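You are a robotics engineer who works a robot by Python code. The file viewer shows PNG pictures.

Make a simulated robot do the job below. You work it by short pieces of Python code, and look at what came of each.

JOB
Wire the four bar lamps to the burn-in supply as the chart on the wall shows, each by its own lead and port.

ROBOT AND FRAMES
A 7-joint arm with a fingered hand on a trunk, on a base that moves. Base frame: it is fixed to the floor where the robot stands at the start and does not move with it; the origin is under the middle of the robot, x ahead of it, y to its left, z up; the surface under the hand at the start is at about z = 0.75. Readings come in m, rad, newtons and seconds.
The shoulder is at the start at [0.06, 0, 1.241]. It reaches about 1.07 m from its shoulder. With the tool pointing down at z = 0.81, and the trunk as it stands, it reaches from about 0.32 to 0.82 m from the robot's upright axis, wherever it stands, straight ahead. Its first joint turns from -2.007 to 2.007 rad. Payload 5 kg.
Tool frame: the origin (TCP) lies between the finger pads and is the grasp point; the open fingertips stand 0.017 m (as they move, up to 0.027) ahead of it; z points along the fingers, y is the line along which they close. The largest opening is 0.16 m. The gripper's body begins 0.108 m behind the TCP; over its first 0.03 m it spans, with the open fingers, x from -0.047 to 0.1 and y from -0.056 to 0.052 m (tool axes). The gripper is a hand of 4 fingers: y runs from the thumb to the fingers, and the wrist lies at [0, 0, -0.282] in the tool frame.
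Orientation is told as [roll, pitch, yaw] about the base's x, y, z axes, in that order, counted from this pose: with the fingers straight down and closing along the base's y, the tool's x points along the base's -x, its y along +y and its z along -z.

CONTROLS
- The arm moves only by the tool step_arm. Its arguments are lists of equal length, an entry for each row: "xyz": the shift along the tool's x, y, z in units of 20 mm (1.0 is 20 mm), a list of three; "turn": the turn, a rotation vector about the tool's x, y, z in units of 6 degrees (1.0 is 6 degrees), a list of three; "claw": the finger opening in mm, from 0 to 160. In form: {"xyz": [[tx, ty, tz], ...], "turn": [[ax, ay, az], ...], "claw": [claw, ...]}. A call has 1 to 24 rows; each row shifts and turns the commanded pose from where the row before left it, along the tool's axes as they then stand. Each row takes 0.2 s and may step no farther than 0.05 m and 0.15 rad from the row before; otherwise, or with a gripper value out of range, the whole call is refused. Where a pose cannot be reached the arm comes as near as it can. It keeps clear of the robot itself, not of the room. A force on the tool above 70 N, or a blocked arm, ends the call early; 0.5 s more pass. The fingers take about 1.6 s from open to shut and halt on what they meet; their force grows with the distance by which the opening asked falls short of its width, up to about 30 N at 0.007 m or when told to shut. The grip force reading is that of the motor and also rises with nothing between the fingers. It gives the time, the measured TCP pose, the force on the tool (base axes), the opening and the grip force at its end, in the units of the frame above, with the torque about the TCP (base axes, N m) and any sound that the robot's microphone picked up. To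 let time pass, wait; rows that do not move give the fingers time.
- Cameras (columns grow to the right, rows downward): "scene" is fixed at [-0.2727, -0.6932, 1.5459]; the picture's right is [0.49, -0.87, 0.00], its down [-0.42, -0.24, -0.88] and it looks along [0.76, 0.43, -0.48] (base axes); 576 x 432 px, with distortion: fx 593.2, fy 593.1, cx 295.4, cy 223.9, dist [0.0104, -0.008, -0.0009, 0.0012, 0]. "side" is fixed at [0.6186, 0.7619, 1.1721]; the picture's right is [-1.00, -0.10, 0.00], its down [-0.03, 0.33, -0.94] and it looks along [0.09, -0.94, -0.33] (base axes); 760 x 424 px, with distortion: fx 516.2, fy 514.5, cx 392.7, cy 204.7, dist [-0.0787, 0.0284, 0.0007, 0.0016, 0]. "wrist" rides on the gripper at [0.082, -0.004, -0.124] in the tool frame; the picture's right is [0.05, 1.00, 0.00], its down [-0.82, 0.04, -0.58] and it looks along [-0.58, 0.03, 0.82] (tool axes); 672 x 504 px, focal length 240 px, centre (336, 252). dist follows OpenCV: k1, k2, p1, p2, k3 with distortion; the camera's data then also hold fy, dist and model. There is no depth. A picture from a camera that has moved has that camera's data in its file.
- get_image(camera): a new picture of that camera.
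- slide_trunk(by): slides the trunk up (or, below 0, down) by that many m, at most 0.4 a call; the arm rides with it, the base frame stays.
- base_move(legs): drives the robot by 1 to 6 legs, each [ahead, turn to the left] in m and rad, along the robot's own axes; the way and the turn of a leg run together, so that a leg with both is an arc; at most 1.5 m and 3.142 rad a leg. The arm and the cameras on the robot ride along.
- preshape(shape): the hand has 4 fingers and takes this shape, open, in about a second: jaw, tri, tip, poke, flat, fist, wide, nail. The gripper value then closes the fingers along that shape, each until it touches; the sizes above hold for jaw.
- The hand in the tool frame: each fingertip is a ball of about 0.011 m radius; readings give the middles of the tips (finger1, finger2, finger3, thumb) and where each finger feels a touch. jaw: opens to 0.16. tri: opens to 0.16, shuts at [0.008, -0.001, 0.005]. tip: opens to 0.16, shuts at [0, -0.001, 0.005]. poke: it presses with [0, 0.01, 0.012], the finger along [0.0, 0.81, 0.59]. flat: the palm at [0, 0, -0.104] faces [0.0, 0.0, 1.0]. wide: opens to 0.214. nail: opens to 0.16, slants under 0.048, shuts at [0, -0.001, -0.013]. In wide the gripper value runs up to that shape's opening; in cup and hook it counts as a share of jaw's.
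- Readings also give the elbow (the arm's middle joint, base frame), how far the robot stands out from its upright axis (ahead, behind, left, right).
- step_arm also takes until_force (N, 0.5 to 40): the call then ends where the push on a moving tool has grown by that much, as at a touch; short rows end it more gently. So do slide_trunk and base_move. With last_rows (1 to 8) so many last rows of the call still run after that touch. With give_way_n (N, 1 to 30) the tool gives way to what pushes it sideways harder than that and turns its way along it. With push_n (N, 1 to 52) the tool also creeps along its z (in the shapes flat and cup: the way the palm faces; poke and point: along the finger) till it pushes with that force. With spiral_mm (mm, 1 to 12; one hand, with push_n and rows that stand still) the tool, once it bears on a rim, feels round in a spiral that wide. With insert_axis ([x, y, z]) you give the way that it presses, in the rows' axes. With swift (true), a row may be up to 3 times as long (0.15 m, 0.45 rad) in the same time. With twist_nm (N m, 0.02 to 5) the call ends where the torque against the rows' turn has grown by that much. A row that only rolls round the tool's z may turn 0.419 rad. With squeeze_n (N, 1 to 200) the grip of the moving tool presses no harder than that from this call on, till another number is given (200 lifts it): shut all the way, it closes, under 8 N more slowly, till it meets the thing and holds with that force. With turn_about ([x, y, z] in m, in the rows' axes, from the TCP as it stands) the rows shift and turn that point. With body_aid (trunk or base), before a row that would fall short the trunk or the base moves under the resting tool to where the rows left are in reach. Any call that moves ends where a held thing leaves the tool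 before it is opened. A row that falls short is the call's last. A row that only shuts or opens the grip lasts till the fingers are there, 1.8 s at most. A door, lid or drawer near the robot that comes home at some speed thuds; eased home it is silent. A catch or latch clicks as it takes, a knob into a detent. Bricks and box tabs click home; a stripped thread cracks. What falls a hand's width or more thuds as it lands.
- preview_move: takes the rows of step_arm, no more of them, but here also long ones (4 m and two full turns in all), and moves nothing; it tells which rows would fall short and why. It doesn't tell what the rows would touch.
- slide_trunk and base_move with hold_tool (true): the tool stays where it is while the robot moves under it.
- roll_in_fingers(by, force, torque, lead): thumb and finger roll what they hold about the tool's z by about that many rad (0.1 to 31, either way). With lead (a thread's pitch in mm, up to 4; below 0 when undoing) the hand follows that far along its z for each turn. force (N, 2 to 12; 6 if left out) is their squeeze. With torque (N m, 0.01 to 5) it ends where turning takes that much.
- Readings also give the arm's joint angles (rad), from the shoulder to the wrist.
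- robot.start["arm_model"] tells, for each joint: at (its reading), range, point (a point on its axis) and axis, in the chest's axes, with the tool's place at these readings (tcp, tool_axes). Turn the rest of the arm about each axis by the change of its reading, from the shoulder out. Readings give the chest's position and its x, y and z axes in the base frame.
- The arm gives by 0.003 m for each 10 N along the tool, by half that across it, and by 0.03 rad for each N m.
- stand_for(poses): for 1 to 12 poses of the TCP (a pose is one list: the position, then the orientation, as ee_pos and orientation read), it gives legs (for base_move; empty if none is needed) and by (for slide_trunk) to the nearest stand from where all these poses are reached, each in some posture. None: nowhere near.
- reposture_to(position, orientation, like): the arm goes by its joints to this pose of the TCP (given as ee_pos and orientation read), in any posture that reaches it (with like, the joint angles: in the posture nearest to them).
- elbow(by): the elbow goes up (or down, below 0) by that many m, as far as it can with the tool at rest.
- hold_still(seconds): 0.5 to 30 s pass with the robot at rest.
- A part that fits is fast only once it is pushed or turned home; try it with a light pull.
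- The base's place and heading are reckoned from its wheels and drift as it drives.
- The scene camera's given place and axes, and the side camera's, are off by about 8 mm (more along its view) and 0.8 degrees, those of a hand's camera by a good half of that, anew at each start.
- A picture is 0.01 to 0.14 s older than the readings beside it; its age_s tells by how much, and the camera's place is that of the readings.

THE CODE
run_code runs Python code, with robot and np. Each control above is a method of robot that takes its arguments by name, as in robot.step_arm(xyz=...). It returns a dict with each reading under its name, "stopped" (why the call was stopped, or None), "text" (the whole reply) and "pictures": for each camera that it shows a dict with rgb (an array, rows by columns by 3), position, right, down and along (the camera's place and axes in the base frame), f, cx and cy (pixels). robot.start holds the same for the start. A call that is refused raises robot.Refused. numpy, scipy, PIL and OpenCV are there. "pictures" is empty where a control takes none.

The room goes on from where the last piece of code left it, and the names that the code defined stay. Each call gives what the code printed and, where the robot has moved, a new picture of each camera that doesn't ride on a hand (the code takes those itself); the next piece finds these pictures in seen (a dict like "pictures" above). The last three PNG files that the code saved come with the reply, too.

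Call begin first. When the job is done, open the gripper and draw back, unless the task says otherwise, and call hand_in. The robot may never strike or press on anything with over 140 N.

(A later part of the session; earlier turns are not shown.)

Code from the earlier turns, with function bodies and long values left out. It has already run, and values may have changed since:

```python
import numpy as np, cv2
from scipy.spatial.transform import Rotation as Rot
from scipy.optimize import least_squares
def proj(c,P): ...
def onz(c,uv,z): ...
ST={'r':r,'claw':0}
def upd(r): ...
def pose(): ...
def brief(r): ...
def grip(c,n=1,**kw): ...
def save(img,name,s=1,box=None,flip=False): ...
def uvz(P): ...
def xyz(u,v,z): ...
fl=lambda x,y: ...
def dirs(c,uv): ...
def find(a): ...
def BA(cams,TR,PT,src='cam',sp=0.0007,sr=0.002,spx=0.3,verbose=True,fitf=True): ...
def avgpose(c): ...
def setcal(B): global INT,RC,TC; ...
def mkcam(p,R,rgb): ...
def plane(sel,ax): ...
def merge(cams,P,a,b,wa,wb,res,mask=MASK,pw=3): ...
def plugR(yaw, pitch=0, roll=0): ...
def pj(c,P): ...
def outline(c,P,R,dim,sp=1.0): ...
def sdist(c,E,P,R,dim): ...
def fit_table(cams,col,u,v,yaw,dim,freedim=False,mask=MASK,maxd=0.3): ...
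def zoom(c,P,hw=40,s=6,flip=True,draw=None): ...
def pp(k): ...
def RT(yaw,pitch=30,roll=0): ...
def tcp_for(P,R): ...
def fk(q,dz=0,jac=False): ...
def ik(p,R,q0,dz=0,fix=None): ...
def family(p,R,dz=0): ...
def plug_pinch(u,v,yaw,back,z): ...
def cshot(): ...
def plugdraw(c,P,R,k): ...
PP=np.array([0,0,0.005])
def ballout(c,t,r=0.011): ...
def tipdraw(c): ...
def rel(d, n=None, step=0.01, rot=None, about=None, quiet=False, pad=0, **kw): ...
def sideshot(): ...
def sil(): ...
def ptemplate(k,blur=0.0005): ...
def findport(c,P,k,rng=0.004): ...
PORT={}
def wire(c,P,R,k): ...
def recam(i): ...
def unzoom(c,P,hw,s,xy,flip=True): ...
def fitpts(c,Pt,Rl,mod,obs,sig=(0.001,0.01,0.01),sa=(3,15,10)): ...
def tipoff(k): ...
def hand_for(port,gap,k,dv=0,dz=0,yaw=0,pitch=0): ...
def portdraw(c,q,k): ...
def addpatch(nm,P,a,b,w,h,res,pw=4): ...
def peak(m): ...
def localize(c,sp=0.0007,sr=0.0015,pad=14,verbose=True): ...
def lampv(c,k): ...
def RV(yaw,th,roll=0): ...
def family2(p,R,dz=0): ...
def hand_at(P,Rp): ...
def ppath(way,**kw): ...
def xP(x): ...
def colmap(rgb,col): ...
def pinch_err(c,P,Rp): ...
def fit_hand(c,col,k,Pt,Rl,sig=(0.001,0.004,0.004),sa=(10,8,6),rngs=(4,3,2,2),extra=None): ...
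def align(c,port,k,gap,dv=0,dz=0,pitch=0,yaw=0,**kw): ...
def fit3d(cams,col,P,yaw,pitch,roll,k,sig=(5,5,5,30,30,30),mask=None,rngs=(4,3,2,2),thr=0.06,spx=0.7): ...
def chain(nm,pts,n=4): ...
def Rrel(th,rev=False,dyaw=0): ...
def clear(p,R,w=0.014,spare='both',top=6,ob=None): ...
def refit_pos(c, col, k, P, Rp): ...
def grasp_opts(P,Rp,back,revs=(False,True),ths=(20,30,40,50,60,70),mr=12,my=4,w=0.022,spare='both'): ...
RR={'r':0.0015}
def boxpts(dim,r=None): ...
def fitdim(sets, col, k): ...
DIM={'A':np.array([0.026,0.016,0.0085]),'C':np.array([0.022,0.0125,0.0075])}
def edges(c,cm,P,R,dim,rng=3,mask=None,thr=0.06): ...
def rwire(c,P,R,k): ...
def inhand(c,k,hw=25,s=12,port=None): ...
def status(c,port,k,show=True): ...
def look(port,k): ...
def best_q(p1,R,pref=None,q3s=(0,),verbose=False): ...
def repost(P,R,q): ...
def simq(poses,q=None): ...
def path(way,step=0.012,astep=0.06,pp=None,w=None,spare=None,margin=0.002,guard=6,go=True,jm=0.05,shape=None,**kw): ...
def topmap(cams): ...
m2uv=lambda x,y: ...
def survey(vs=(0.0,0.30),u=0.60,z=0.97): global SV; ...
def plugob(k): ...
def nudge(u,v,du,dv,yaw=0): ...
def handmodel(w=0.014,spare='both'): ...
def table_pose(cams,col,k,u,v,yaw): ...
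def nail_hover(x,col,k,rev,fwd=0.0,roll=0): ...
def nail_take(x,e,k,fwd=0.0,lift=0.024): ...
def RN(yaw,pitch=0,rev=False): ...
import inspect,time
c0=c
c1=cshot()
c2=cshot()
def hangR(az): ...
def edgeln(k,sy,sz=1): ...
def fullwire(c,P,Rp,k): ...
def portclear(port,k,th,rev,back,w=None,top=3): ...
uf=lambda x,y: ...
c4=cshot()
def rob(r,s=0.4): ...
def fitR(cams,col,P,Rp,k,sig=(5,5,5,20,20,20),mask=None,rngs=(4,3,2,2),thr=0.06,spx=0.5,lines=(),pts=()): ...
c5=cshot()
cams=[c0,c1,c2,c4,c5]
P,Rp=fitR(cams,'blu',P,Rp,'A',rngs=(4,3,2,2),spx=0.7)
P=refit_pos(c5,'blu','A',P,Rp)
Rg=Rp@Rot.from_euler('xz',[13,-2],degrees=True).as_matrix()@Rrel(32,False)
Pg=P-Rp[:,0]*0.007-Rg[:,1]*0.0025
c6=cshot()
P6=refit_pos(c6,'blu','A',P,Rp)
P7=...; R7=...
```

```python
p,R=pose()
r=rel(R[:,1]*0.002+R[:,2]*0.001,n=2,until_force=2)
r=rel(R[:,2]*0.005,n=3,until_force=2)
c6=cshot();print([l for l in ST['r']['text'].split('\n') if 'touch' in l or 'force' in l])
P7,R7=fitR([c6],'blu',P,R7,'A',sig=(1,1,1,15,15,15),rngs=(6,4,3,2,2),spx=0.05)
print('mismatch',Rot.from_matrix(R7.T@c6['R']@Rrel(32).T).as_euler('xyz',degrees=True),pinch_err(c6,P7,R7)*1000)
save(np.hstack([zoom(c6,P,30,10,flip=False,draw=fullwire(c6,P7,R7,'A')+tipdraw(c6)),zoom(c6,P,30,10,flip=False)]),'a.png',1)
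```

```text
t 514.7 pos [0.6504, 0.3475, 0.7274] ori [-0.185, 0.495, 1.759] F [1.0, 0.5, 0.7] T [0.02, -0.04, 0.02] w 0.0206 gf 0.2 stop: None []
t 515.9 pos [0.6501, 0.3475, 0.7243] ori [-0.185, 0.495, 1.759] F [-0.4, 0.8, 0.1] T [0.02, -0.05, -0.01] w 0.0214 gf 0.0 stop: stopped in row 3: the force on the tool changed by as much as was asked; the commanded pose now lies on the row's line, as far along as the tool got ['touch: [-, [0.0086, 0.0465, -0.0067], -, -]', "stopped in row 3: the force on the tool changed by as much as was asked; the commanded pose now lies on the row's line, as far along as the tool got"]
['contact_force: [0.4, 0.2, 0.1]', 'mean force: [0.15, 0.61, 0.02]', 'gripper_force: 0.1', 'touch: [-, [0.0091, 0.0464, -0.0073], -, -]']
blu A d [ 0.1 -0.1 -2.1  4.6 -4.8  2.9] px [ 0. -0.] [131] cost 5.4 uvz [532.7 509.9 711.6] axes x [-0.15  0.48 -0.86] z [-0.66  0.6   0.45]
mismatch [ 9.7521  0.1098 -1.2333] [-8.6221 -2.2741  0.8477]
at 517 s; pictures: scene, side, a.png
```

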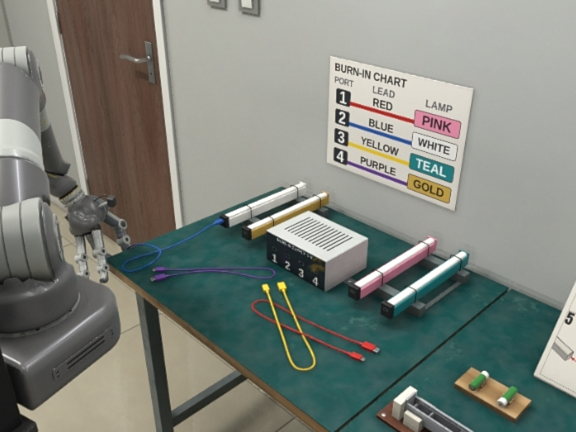

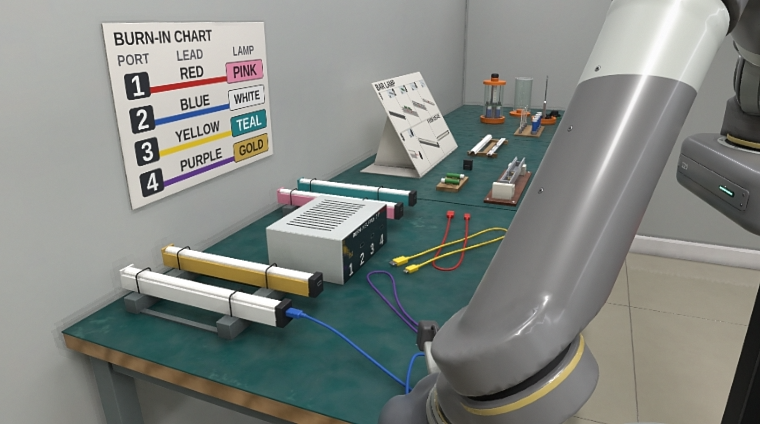

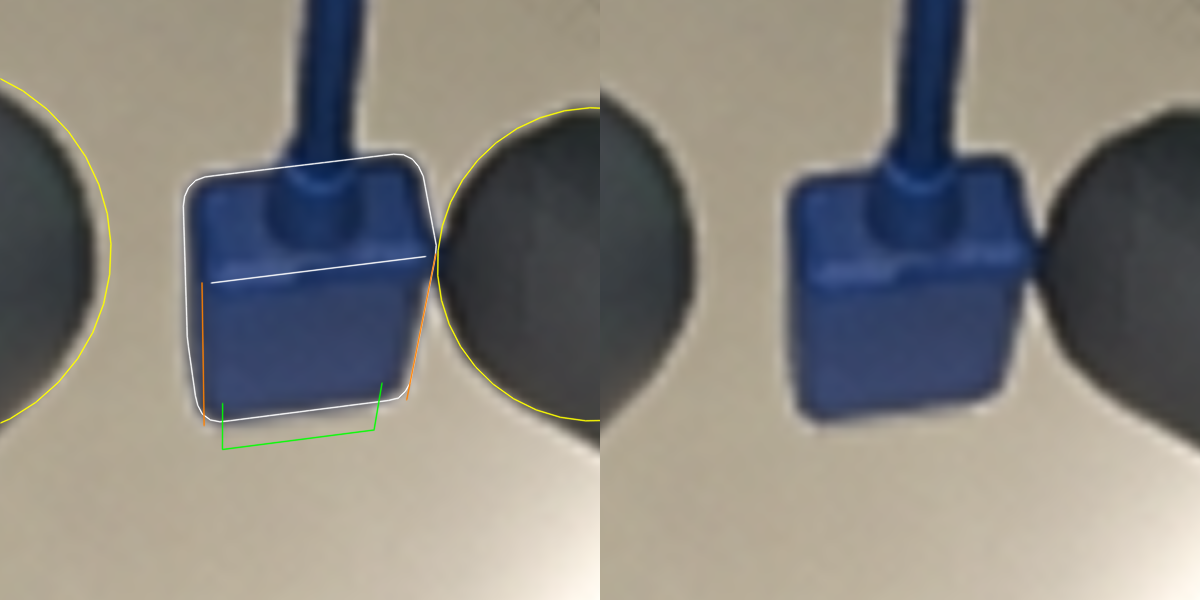

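```python
ST['claw']=0
r=upd(robot.step_arm(xyz=[[0,0,0],[-0.1,-0.15,-0.15],[-0.2,-0.2,-0.3],[-0.2,-0.2,-0.4]],turn=[[0,0,0]]*4,claw=[0]*4,squeeze_n=10));brief(r)
r=grip(0,3);brief(r)
c=cshot();FLIP=False
HP=c6['R'].T@(P7-c6['tcp']);HP[1]=0;HR=Rrel(32).T
HP,HR=fit_hand(c,'blu','A',HP,HR,sig=(0.002,0.002,0.003))
print(HP*1000,Rot.from_matrix(HR.T@Rrel(32).T).as_euler('xyz',degrees=True),HR.T@(PP-HP)*1000,c['tips'].round(4))
save(inhand(c,'A',30,10),'a.png')
```

```text
t 518.8 pos [0.6538, 0.3648, 0.7375] ori [-0.184, 0.495, 1.759] F [-1.1, -0.8, -0.3] T [-0.01, -0.01, 0.0] w 0.0108 gf 10.2 stop: None ['touch: [-, [0.0005, 0.0074, 0.0043], -, [-0.0003, -0.0077, 0.0051]]']
t 519.5 pos [0.6533, 0.3642, 0.7385] ori [-0.185, 0.495, 1.757] F [-2.4, -1.0, -0.1] T [0.02, -0.04, -0.04] w 0.0108 gf 9.8 stop: None ['mean force: [-1.1, -0.17, 0.0]', 'touch: [[0.0347, 0.0912, 0.0058], [-0.0001, 0.0074, 0.005], -, [-0.0008, -0.0086, 0.0051]]']
hand fit d [ 4.2 -0.4 -1.2 -5.7 -2.5 -1. ] 67 med 0.1
[-9.5611 -0.3764 14.2632] [5.7309 2.4457 1.0964] [-12.8846  -0.1505   3.3655] [[ 0.0301  0.0985  0.0013]
 [-0.0003  0.0161  0.0064]
 [-0.0299  0.0941  0.0042]
 [-0.0003 -0.0178  0.0032]]
at 520 s; pictures: scene, side, a.png
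```

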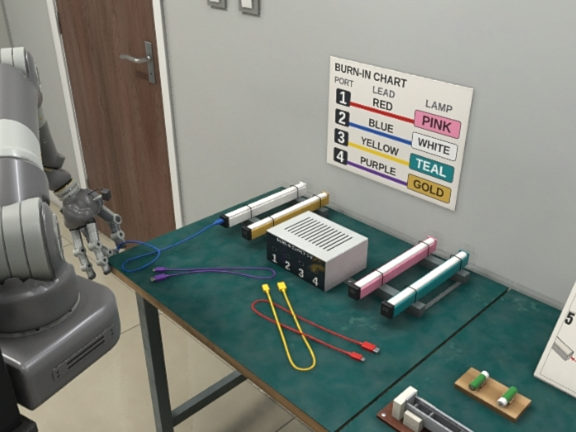

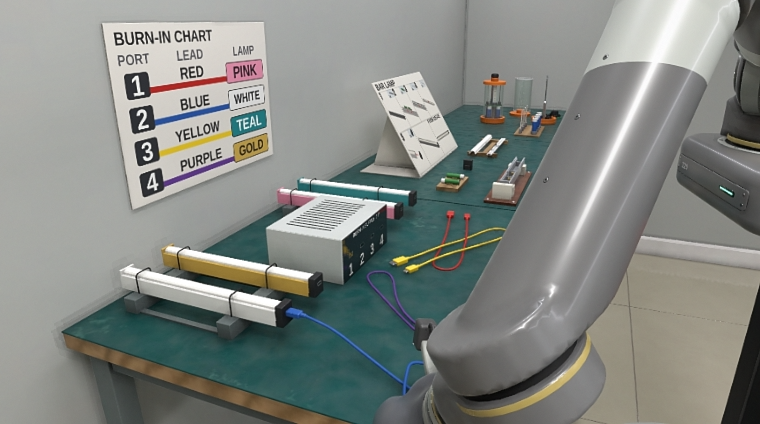

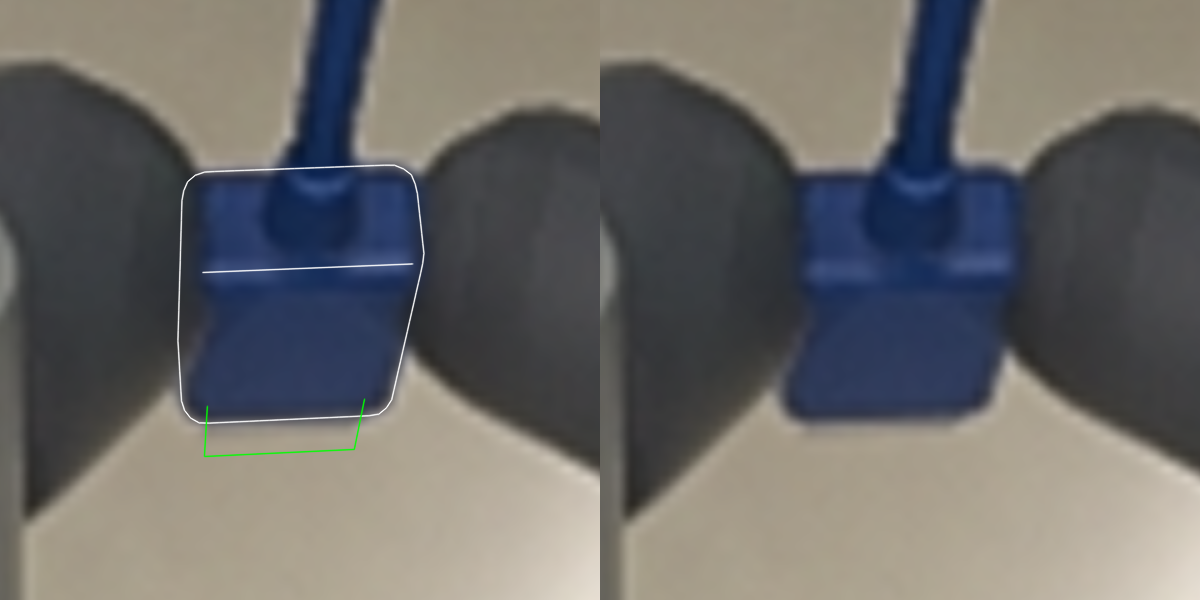

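```python
p,R=pose()
r=rel(-R[:,0]*0.008-R[:,2]*0.008+R[:,1]*0.002,n=2,until_force=4)
r=rel(-R[:,0]*0.002-R[:,2]*0.025,n=2,until_force=4)
HP=PP+Rrel(32).T@np.array([0.008,0,0]);HR=Rrel(32).T
p,R=pose();print(uvz(p+R@HP))
ppath([((0.53,0.51,0.81),100),((0.57,0.40,0.85),75)],step=0.02,astep=0.08,guard=0)
c=cshot();save(inhand(c,'A',30,10),'a.png');save(c['rgb'],'w.png',1.5)
```

```text
t 520.9 pos [0.6499, 0.3741, 0.7422] ori [-0.187, 0.494, 1.759] F [-0.1, -0.1, 0.0] T [0.0, 0.02, 0.01] w 0.0108 gf 9.9 stop: None ['touch: [-, [-0.0002, 0.0085, 0.0054], -, [-0.0002, -0.0078, 0.0045]]']
t 522.4 pos [0.6423, 0.3862, 0.7618] ori [-0.187, 0.495, 1.759] F [0.4, 0.5, -0.5] T [-0.01, -0.03, 0.02] w 0.0108 gf 9.9 stop: None ['touch: [-, [0.0006, 0.0075, 0.0051], -, [-0.0003, -0.0082, 0.0045]]']
[0.5156 0.5469 0.7506]
rows 21 least clearance ('f1in/table', 8.7, 1) joint margin (0.31, 7) q end [ 0.4  0.7  0.7  2.2 -0.1  0.1 -2.4]
t 527.0 pos [0.65, 0.2221, 0.8536] ori [0.003, -0.558, 1.034] F [-0.2, -0.3, 0.5] T [0.03, -0.02, -0.03] w 0.011 gf 10.0 stop: None ['touch: [-, [0.0009, 0.0093, 0.0055], -, [0.0, -0.0076, 0.005]]']
   q [0.445, 0.691, 0.761, 2.157, -0.169, 0.105, -2.388]
at 528 s; pictures: scene, side, a.png, w.png
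```

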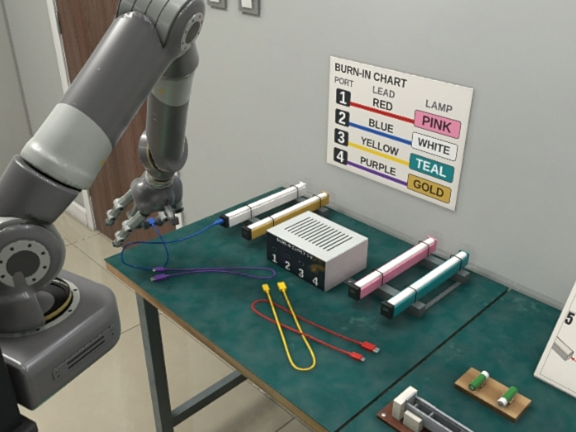

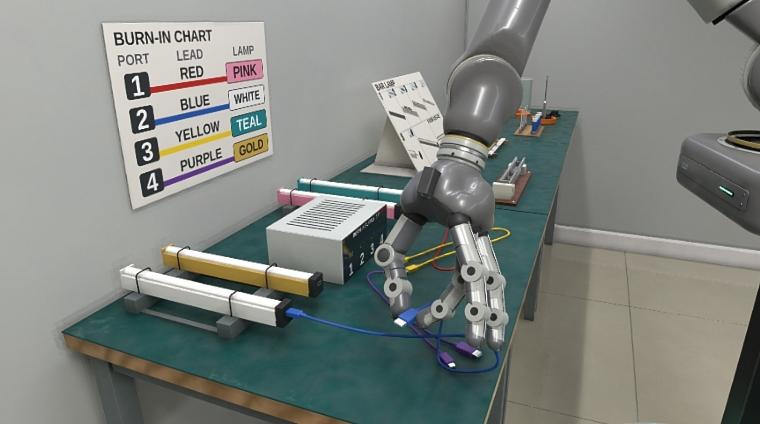

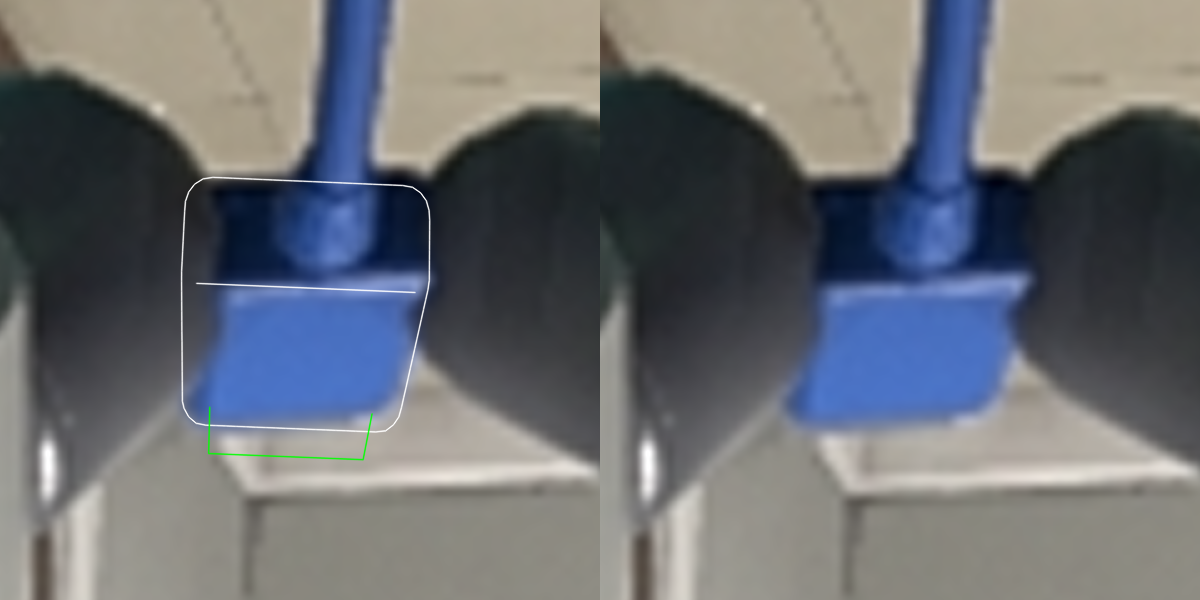

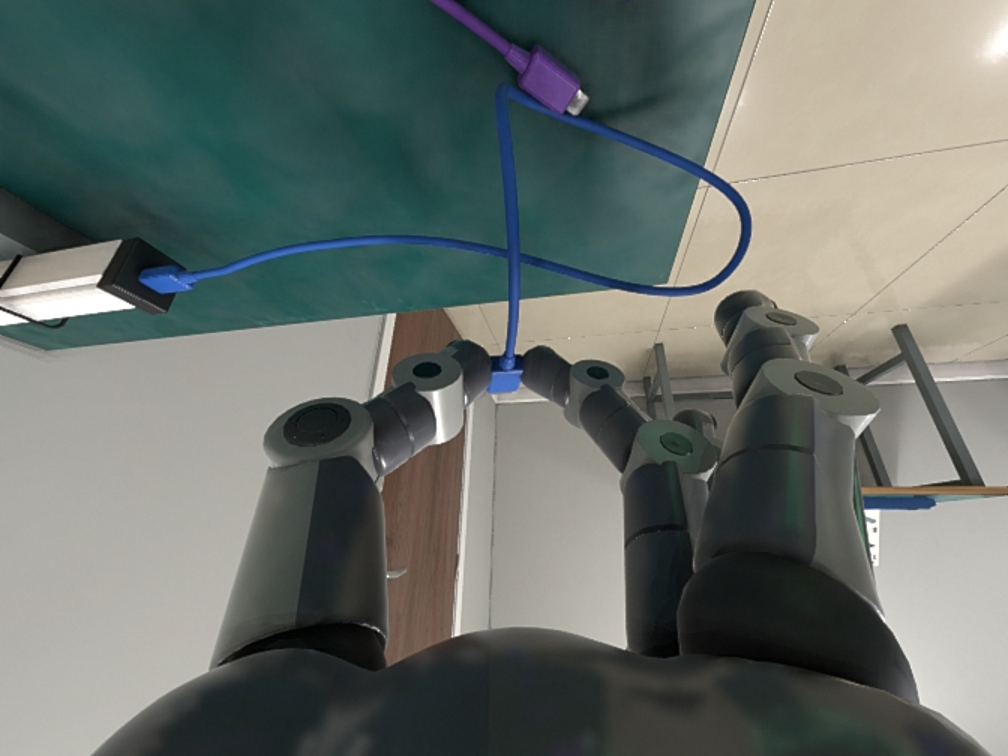

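```python
ppath([((0.62,0.33,0.865),45),((0.64,0.28,0.865),25)],step=0.02,astep=0.08,guard=0)
s=robot.get_image(camera='side')['pictures']['side'];print({k:v for k,v in s.items() if k!='rgb'})
c=cshot()
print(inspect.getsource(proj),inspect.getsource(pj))
Pw=c['tcp']+c['R']@HP
q=proj(s,Pw)[0];print(q)
save(s['rgb'],'a.png',8,box=(q[0]-60,q[1]-45,q[0]+60,q[1]+45));save(inhand(c,'A',30,10),'b.png')
```

```text
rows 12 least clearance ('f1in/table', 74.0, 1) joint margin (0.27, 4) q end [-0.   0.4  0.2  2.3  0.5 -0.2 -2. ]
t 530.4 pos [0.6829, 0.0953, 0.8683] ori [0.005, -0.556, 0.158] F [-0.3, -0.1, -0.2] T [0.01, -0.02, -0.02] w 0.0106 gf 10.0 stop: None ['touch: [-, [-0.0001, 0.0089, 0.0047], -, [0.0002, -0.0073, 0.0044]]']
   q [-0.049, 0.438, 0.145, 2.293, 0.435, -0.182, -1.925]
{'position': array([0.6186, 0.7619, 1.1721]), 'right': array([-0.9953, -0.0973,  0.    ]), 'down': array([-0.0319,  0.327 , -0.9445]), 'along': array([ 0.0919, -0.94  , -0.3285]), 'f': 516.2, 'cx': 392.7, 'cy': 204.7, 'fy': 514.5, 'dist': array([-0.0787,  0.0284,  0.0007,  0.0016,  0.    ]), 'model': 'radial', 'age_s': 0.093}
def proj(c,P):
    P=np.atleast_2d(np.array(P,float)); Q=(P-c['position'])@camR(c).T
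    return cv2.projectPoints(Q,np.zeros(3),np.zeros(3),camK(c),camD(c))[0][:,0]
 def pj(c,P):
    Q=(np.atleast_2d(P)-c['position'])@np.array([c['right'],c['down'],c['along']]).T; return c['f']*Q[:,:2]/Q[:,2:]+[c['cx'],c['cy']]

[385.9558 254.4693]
at 531 s; pictures: scene, side, a.png, b.png
```

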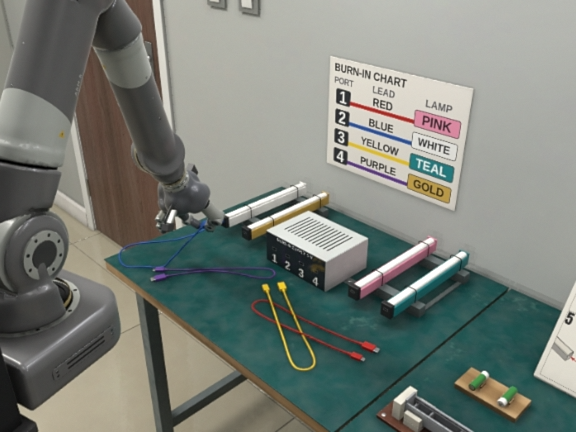

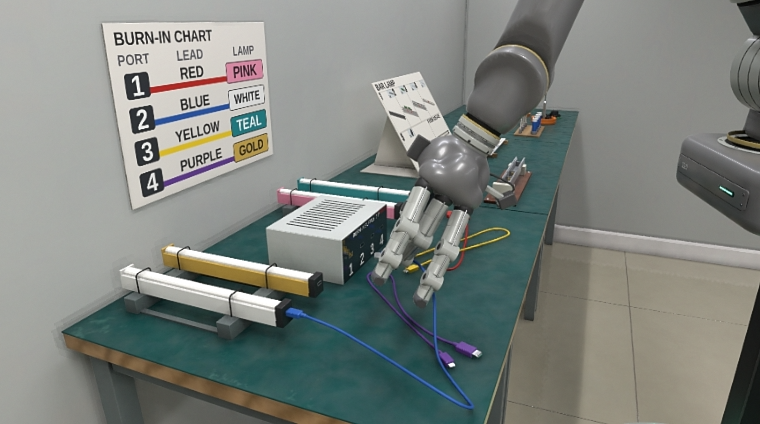

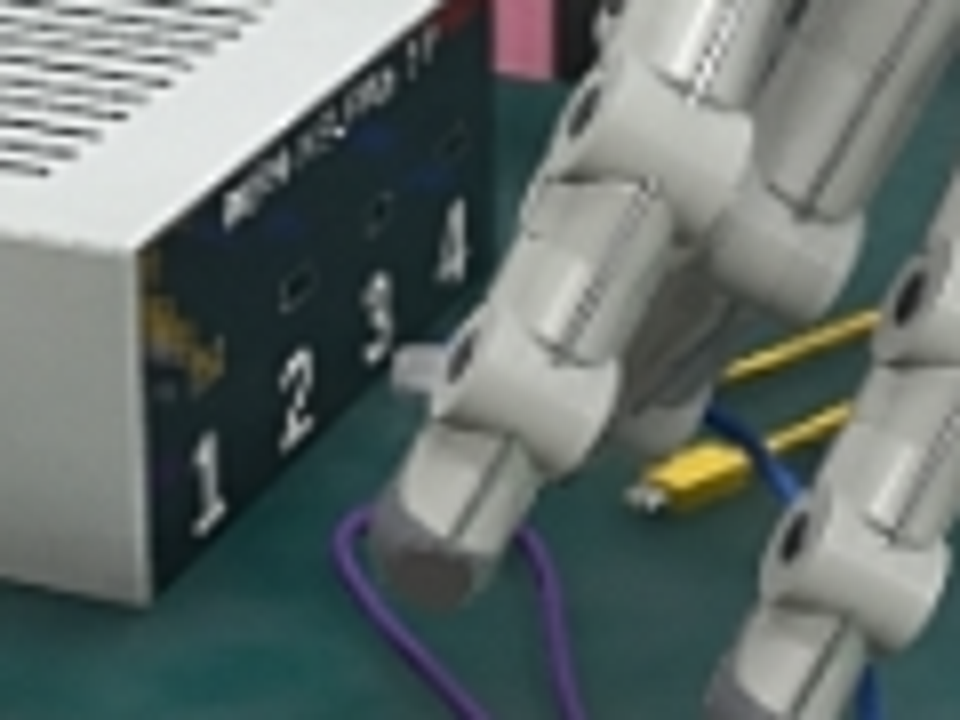

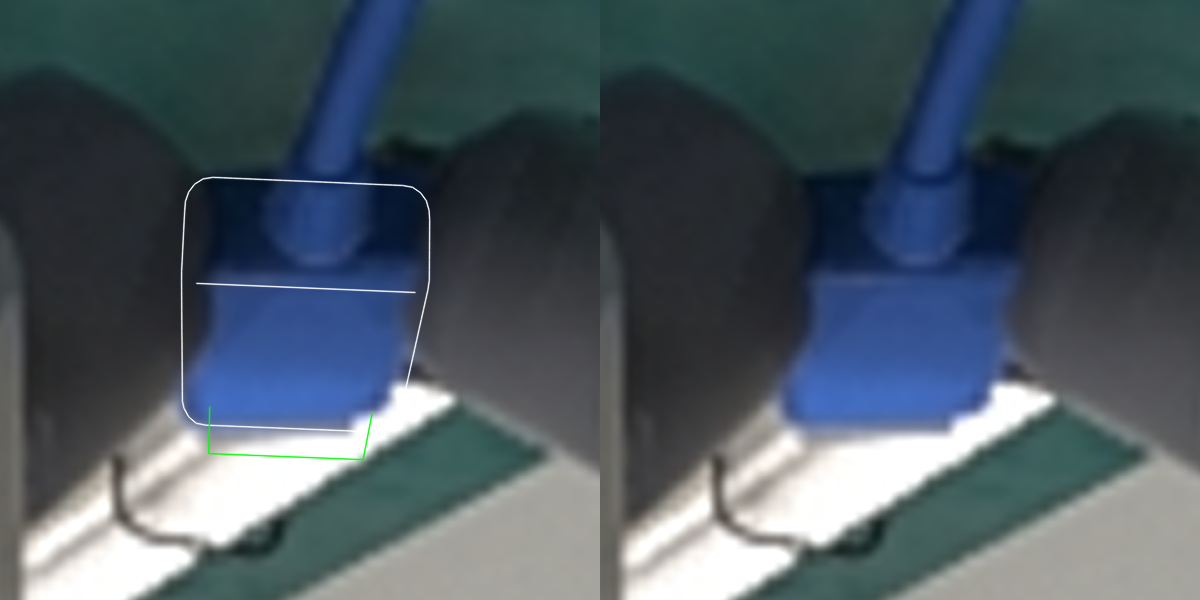

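```python
vp=uvz(PORT['p2'])[1]
ppath([((0.68,0.17,0.84),5),((0.70,vp,0.81),0)],step=0.02,astep=0.08,guard=0)
ppath([((0.758-0.023-0.014,vp,0.7954),0)],step=0.01,guard=4)
grip(0,2,squeeze_n=20)
c,e=look('p2','A')
save(inhand(c,'A',30,10,port='p2'),'a.png');save(c['rgb'],'w.png',1.5,flip=True)
s=robot.get_image(camera='side')['pictures']['side'];q=proj(s,c['tcp']+c['R']@HP)[0]
save(s['rgb'],'b.png',8,box=(q[0]-60,q[1]-45,q[0]+60,q[1]+45))
```

```text
rows 10 least clearance ('f1in/table', 32.0, 10) joint margin (0.27, 4) q end [ 0.1  0.6  0.   2.2  0.5 -0.3 -1.8]
t 533.5 pos [0.6951, -0.0718, 0.8167] ori [0.004, -0.562, -0.274] F [0.5, 0.4, -0.7] T [0.02, -0.03, -0.01] w 0.0106 gf 10.1 stop: None ['touch: [-, [-0.0003, 0.0088, 0.0047], -, [-0.0004, -0.0063, 0.0055]]']
   q [0.126, 0.588, 0.051, 2.25, 0.538, -0.323, -1.785]
rows 3 least clearance ('f3in/supply', 16.2, 3) joint margin (0.34, 4) q end [ 0.1  0.7  0.   2.2  0.5 -0.3 -1.8]
t 535.1 pos [0.7155, -0.0792, 0.7994] ori [0.002, -0.562, -0.274] F [0.5, -0.4, 0.8] T [0.0, 0.0, 0.0] w 0.0106 gf 10.0 stop: None ['touch: [-, [-0.0003, 0.0095, 0.0067], -, [0.0004, -0.0079, 0.0054]]']
   q [0.129, 0.656, 0.044, 2.178, 0.524, -0.316, -1.784]
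loc ['p2', 'd4', 't', 't', 't', 'pink', 'ch', 'ch', 'ch', 'ch', 'ch', 'ch'] shift uvz [ 0.08  0.55 -0.54] rms px 0.18
tip-port mm [-14.24  -0.3   -1.17] yaw,pitch(down+),roll [ 0.1  0.1 -0.2]
   F uvz [ 0.3  0.3 -0.5] ['touch: [-, [-0.0003, 0.0087, 0.0056], -, [0.0, -0.0064, 0.0047]]'] 0.0101 20.2
at 536 s; pictures: scene, side, a.png, w.png, b.png
```

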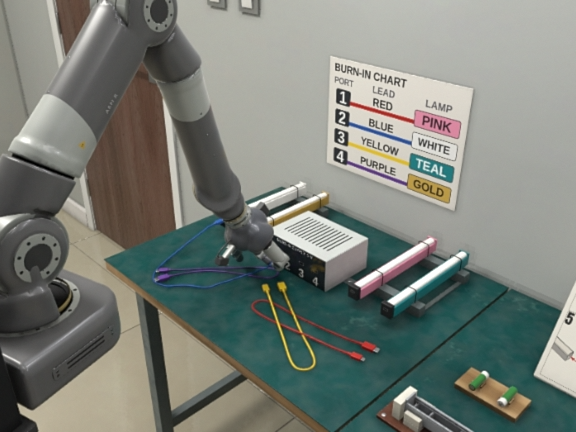

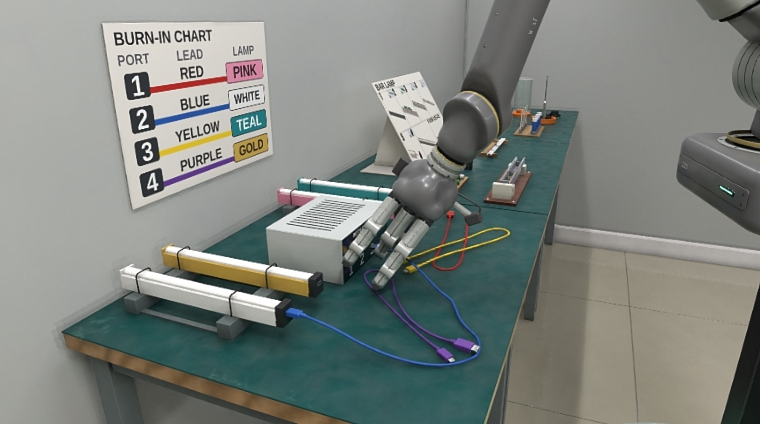

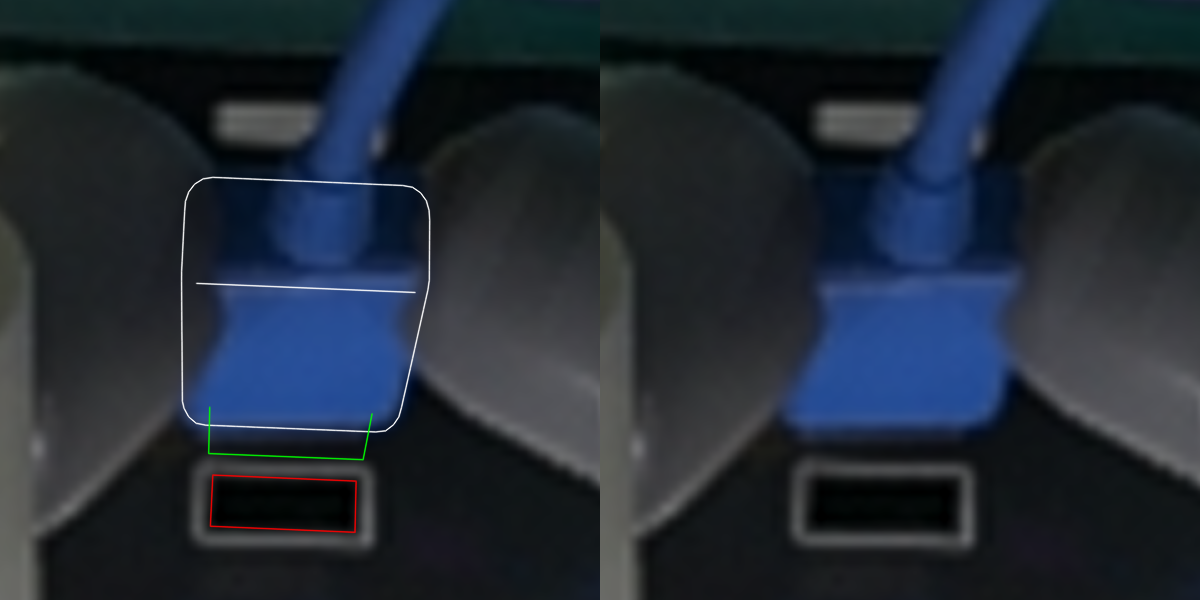

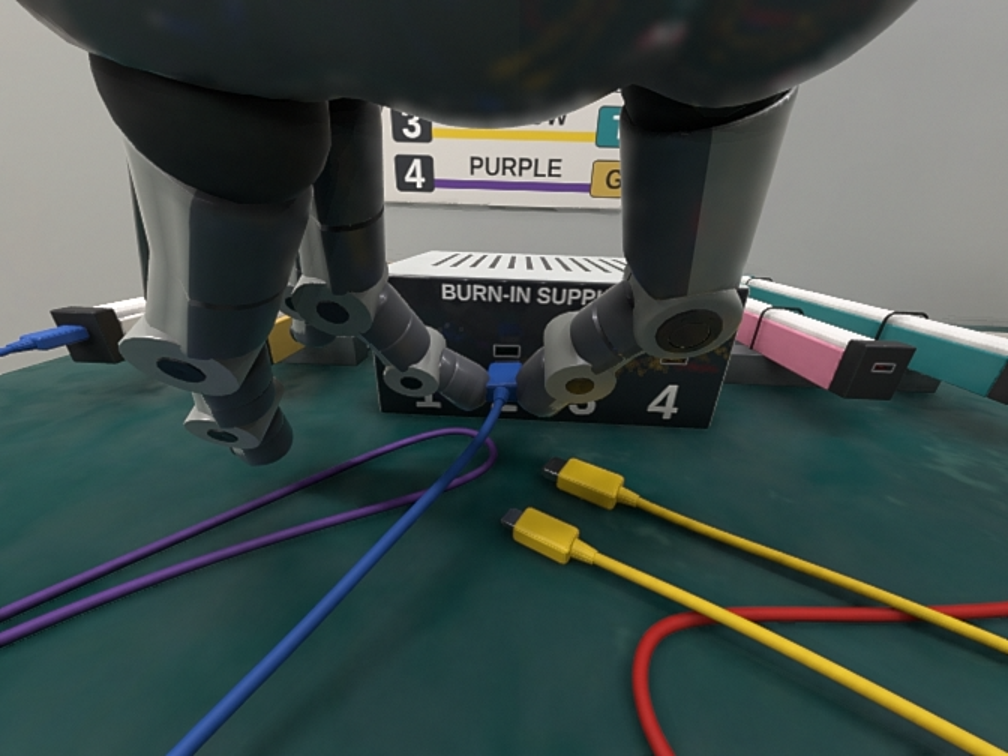

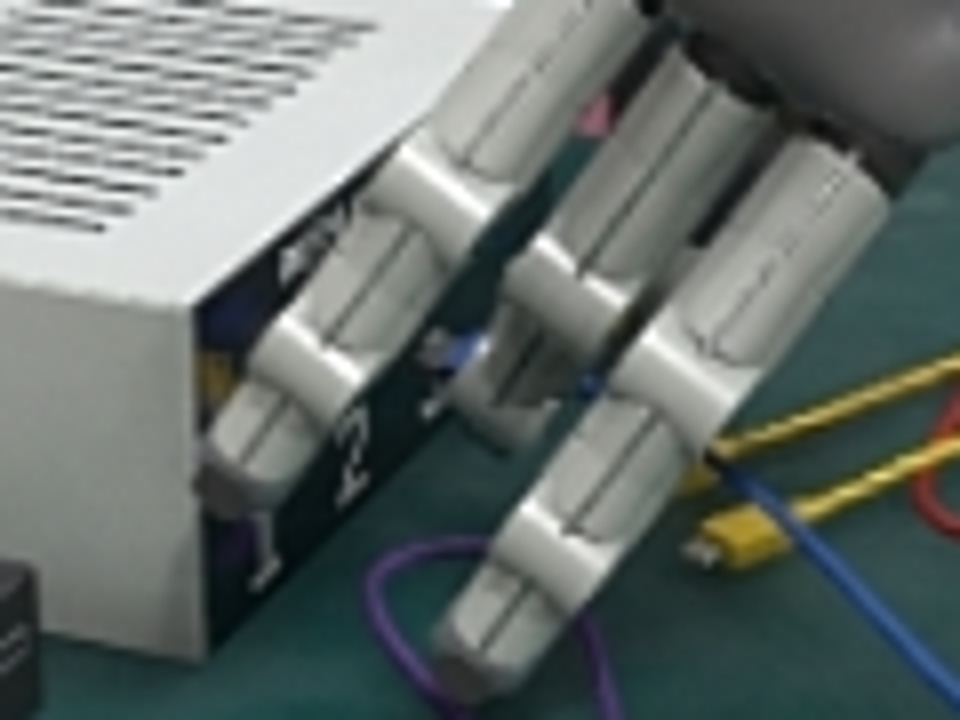

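```python
def enh(im,g=0.55): return (255*(im/255.)**g).astype('u1')
def avgshot(n=4):
    cs=[cshot() for i in range(n)];c=dict(cs[-1]);c['rgb']=np.mean([d['rgb'].astype('f4') for d in cs],0).round().astype('u1');return c
ca=localize(avgshot());Pz=ca['tcp']+ca['R']@(PP+HR[:,0]*0.006)
im=enh(zoom(ca,Pz,25,20,flip=False))
for g_ in range(0,1000,100): im[g_,::6]=255;im[::6,g_]=255
save(im,'a.png')
```

```text
loc ['p2', 'd4', 't', 't', 't', 'pink', 'ch', 'ch', 'ch', 'ch', 'ch', 'ch'] shift uvz [ 0.05  0.51 -0.55] rms px 0.17
at 539 s; pictures: scene, side, a.png
```

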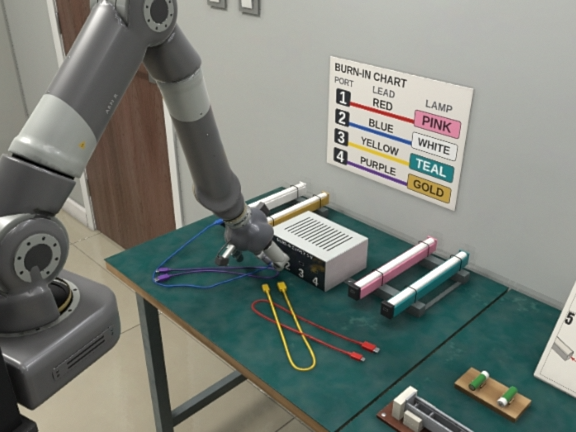

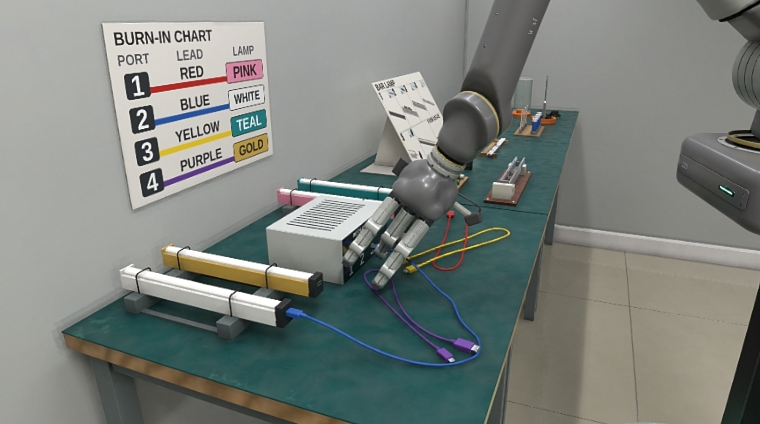

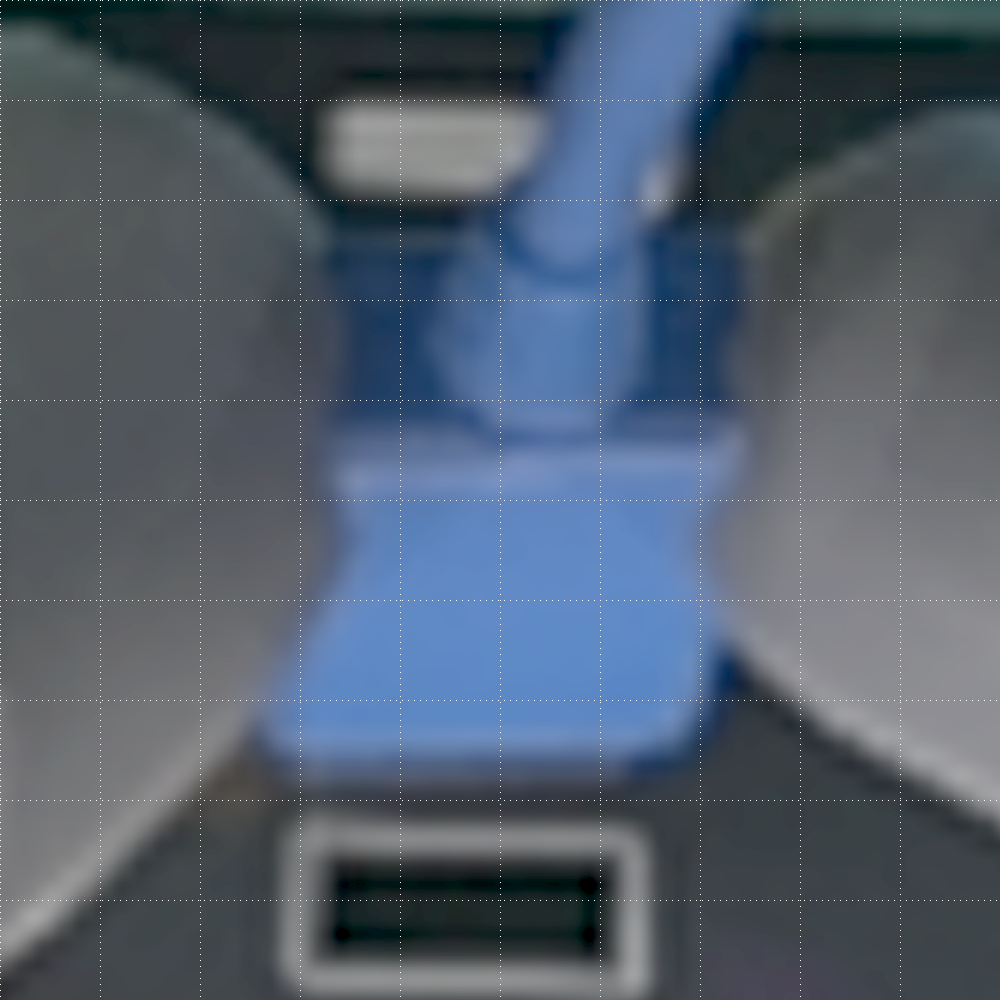

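```python
print(RR)
def fitl(c,Pt,Rl,pts=(),lines=(),sig=(0.0012,0.002,0.002),sa=(6,8,5)):
    def g(x): return Pt+Rl@x[:3],Rl@Rot.from_rotvec(x[3:]).as_matrix()
    def f(x):
        P,R=g(x);w=lambda m:pj(c,c['tcp']+(P+np.atleast_2d(m)@R.T)@c['R'].T);o=[]
        for m,uv in pts: o+=list((w(m)[0]-uv)/0.3)
        for a,b,uv in lines:
            qa,qb=w(np.array([a,b]));d=(qb-qa)/np.linalg.norm(qb-qa);o.append((uv-qa)@np.array([-d[1],d[0]])/0.25)
        return np.r_[o,x[:3]/sig,x[3:]/np.radians(sa)]
    s=least_squares(f,np.zeros(6),x_scale=[1e-3]*3+[1e-2]*3);print('d',(s.x[:3]*1000).round(2),np.degrees(s.x[3:]).round(1),'res',s.fun[:-6].round(1));return g(s.x)
uz=lambda x,y:unzoom(ca,Pz,25,20,(x,y),flip=False)
Lx,Wd,H=DIM['A'];yl=lambda x,z:((x,-0.005,z),(x,0.005,z))
lines=[(*yl(-Lx/2+.0004,H/2-.0004),uz(350,470)),(*yl(-Lx/2+.0004,H/2-.0004),uz(730,452)),(*yl(Lx/2-.0009,H/2-.0001),uz(320,757)),(*yl(Lx/2-.0009,H/2-.0001),uz(630,753)),(*yl(-Lx/2+.0009,-H/2+.0001),uz(350,230)),(*yl(-Lx/2+.0009,-H/2+.0001),uz(720,226))]
pts=[((-Lx/2,0,0),uz(535,335)),((Lx/2-.002,0,H/2-.0005),uz(482,735))]
HP,HR=fitl(ca,HP,HR,pts,lines)
print(HR.T@(PP-HP)*1000)
align(ca,'p2','A',0.005,until_force=4)
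c,e=look('p2','A');save(enh(inhand(c,'A',30,10,port='p2')),'a.png')
```

```text
{'r': 0.0017}
d [-1.88  0.04  0.31] [-5.3 -1.1 -2.3] res [-0.1  0.6  0.1 -0.5  2.3  0.6 -0.4  0.7 -2.  -1.3]
[-6.1176 -0.2631 -0.2065]
tip-port mm [-16.18  -1.19  -0.37] yaw,pitch(down+),roll [-2.1 -1.1 -5.5]
t 539.6 pos [0.7255, -0.0815, 0.8011] ori [0.107, -0.544, -0.293] F [0.0, -0.7, 0.7] T [-0.01, 0.02, -0.05] w 0.0101 gf 20.1 stop: None ['touch: [-, [-0.0002, 0.0095, 0.0059], -, [-0.0001, -0.0068, 0.0057]]']
loc ['d1', 'd4', 't', 't', 't', 'pink', 'ch', 'ch', 'ch', 'ch', 'ch'] shift uvz [-0.1   1.03  0.11] rms px 0.86
tip-port mm [-5.91  0.72  0.94] yaw,pitch(down+),roll [-0.1 -0.2  0.1]
   F uvz [-0.1 -0.1  0. ] ['touch: [-, [-0.0002, 0.0093, 0.0052], -, [0.0001, -0.0063, 0.0047]]'] 0.0101 19.8
at 540 s; pictures: scene, side, a.png
```

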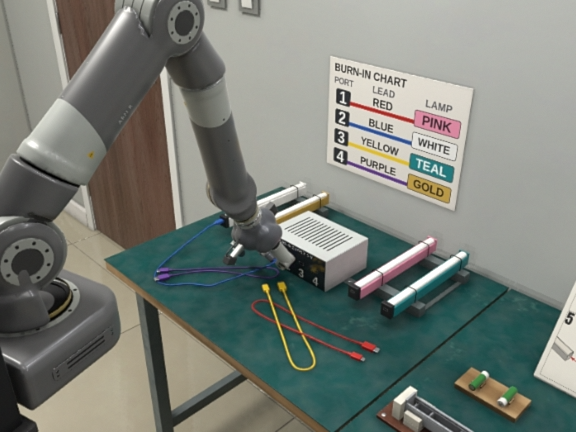

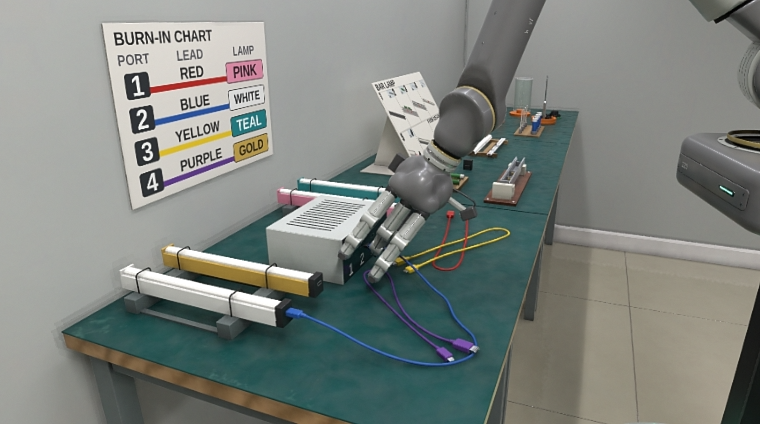

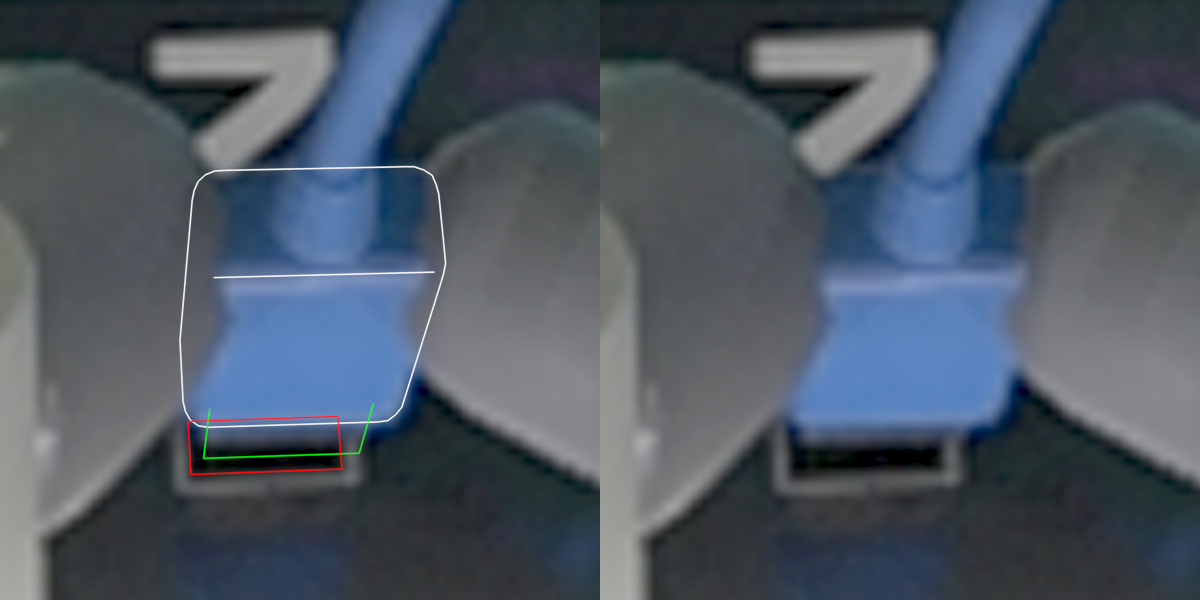

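```python
HP=HP+np.array([0,0.0006,0])
align(c,'p2','A',0.0015,until_force=3)
c,e=look('p2','A');save(enh(inhand(c,'A',30,10,port='p2')),'a.png')
```

```text
tip-port mm [-5.93  1.32  0.99] yaw,pitch(down+),roll [-0.1 -0.2  0.1]
t 540.9 pos [0.7291, -0.084, 0.7985] ori [0.102, -0.535, -0.284] F [-0.2, 0.5, 0.1] T [0.02, -0.04, 0.01] w 0.0101 gf 19.8 stop: None ['touch: [-, [0.0002, 0.0089, 0.0054], -, [-0.0003, -0.0066, 0.0059]]']
loc ['d1', 'd4', 't', 't', 't', 'pink', 'ch', 'ch', 'ch', 'ch', 'ch'] shift uvz [ 0.47  0.23 -0.09] rms px 0.71
tip-port mm [-1.3  -1.15 -1.18] yaw,pitch(down+),roll [ 0.2  0.1 -0.2]
   F uvz [0.3 0.3 0.2] ['touch: [-, [0.0004, 0.0094, 0.0051], -, [-0.0006, -0.0066, 0.0044]]'] 0.0101 20.1
at 542 s; pictures: scene, side, a.png
```

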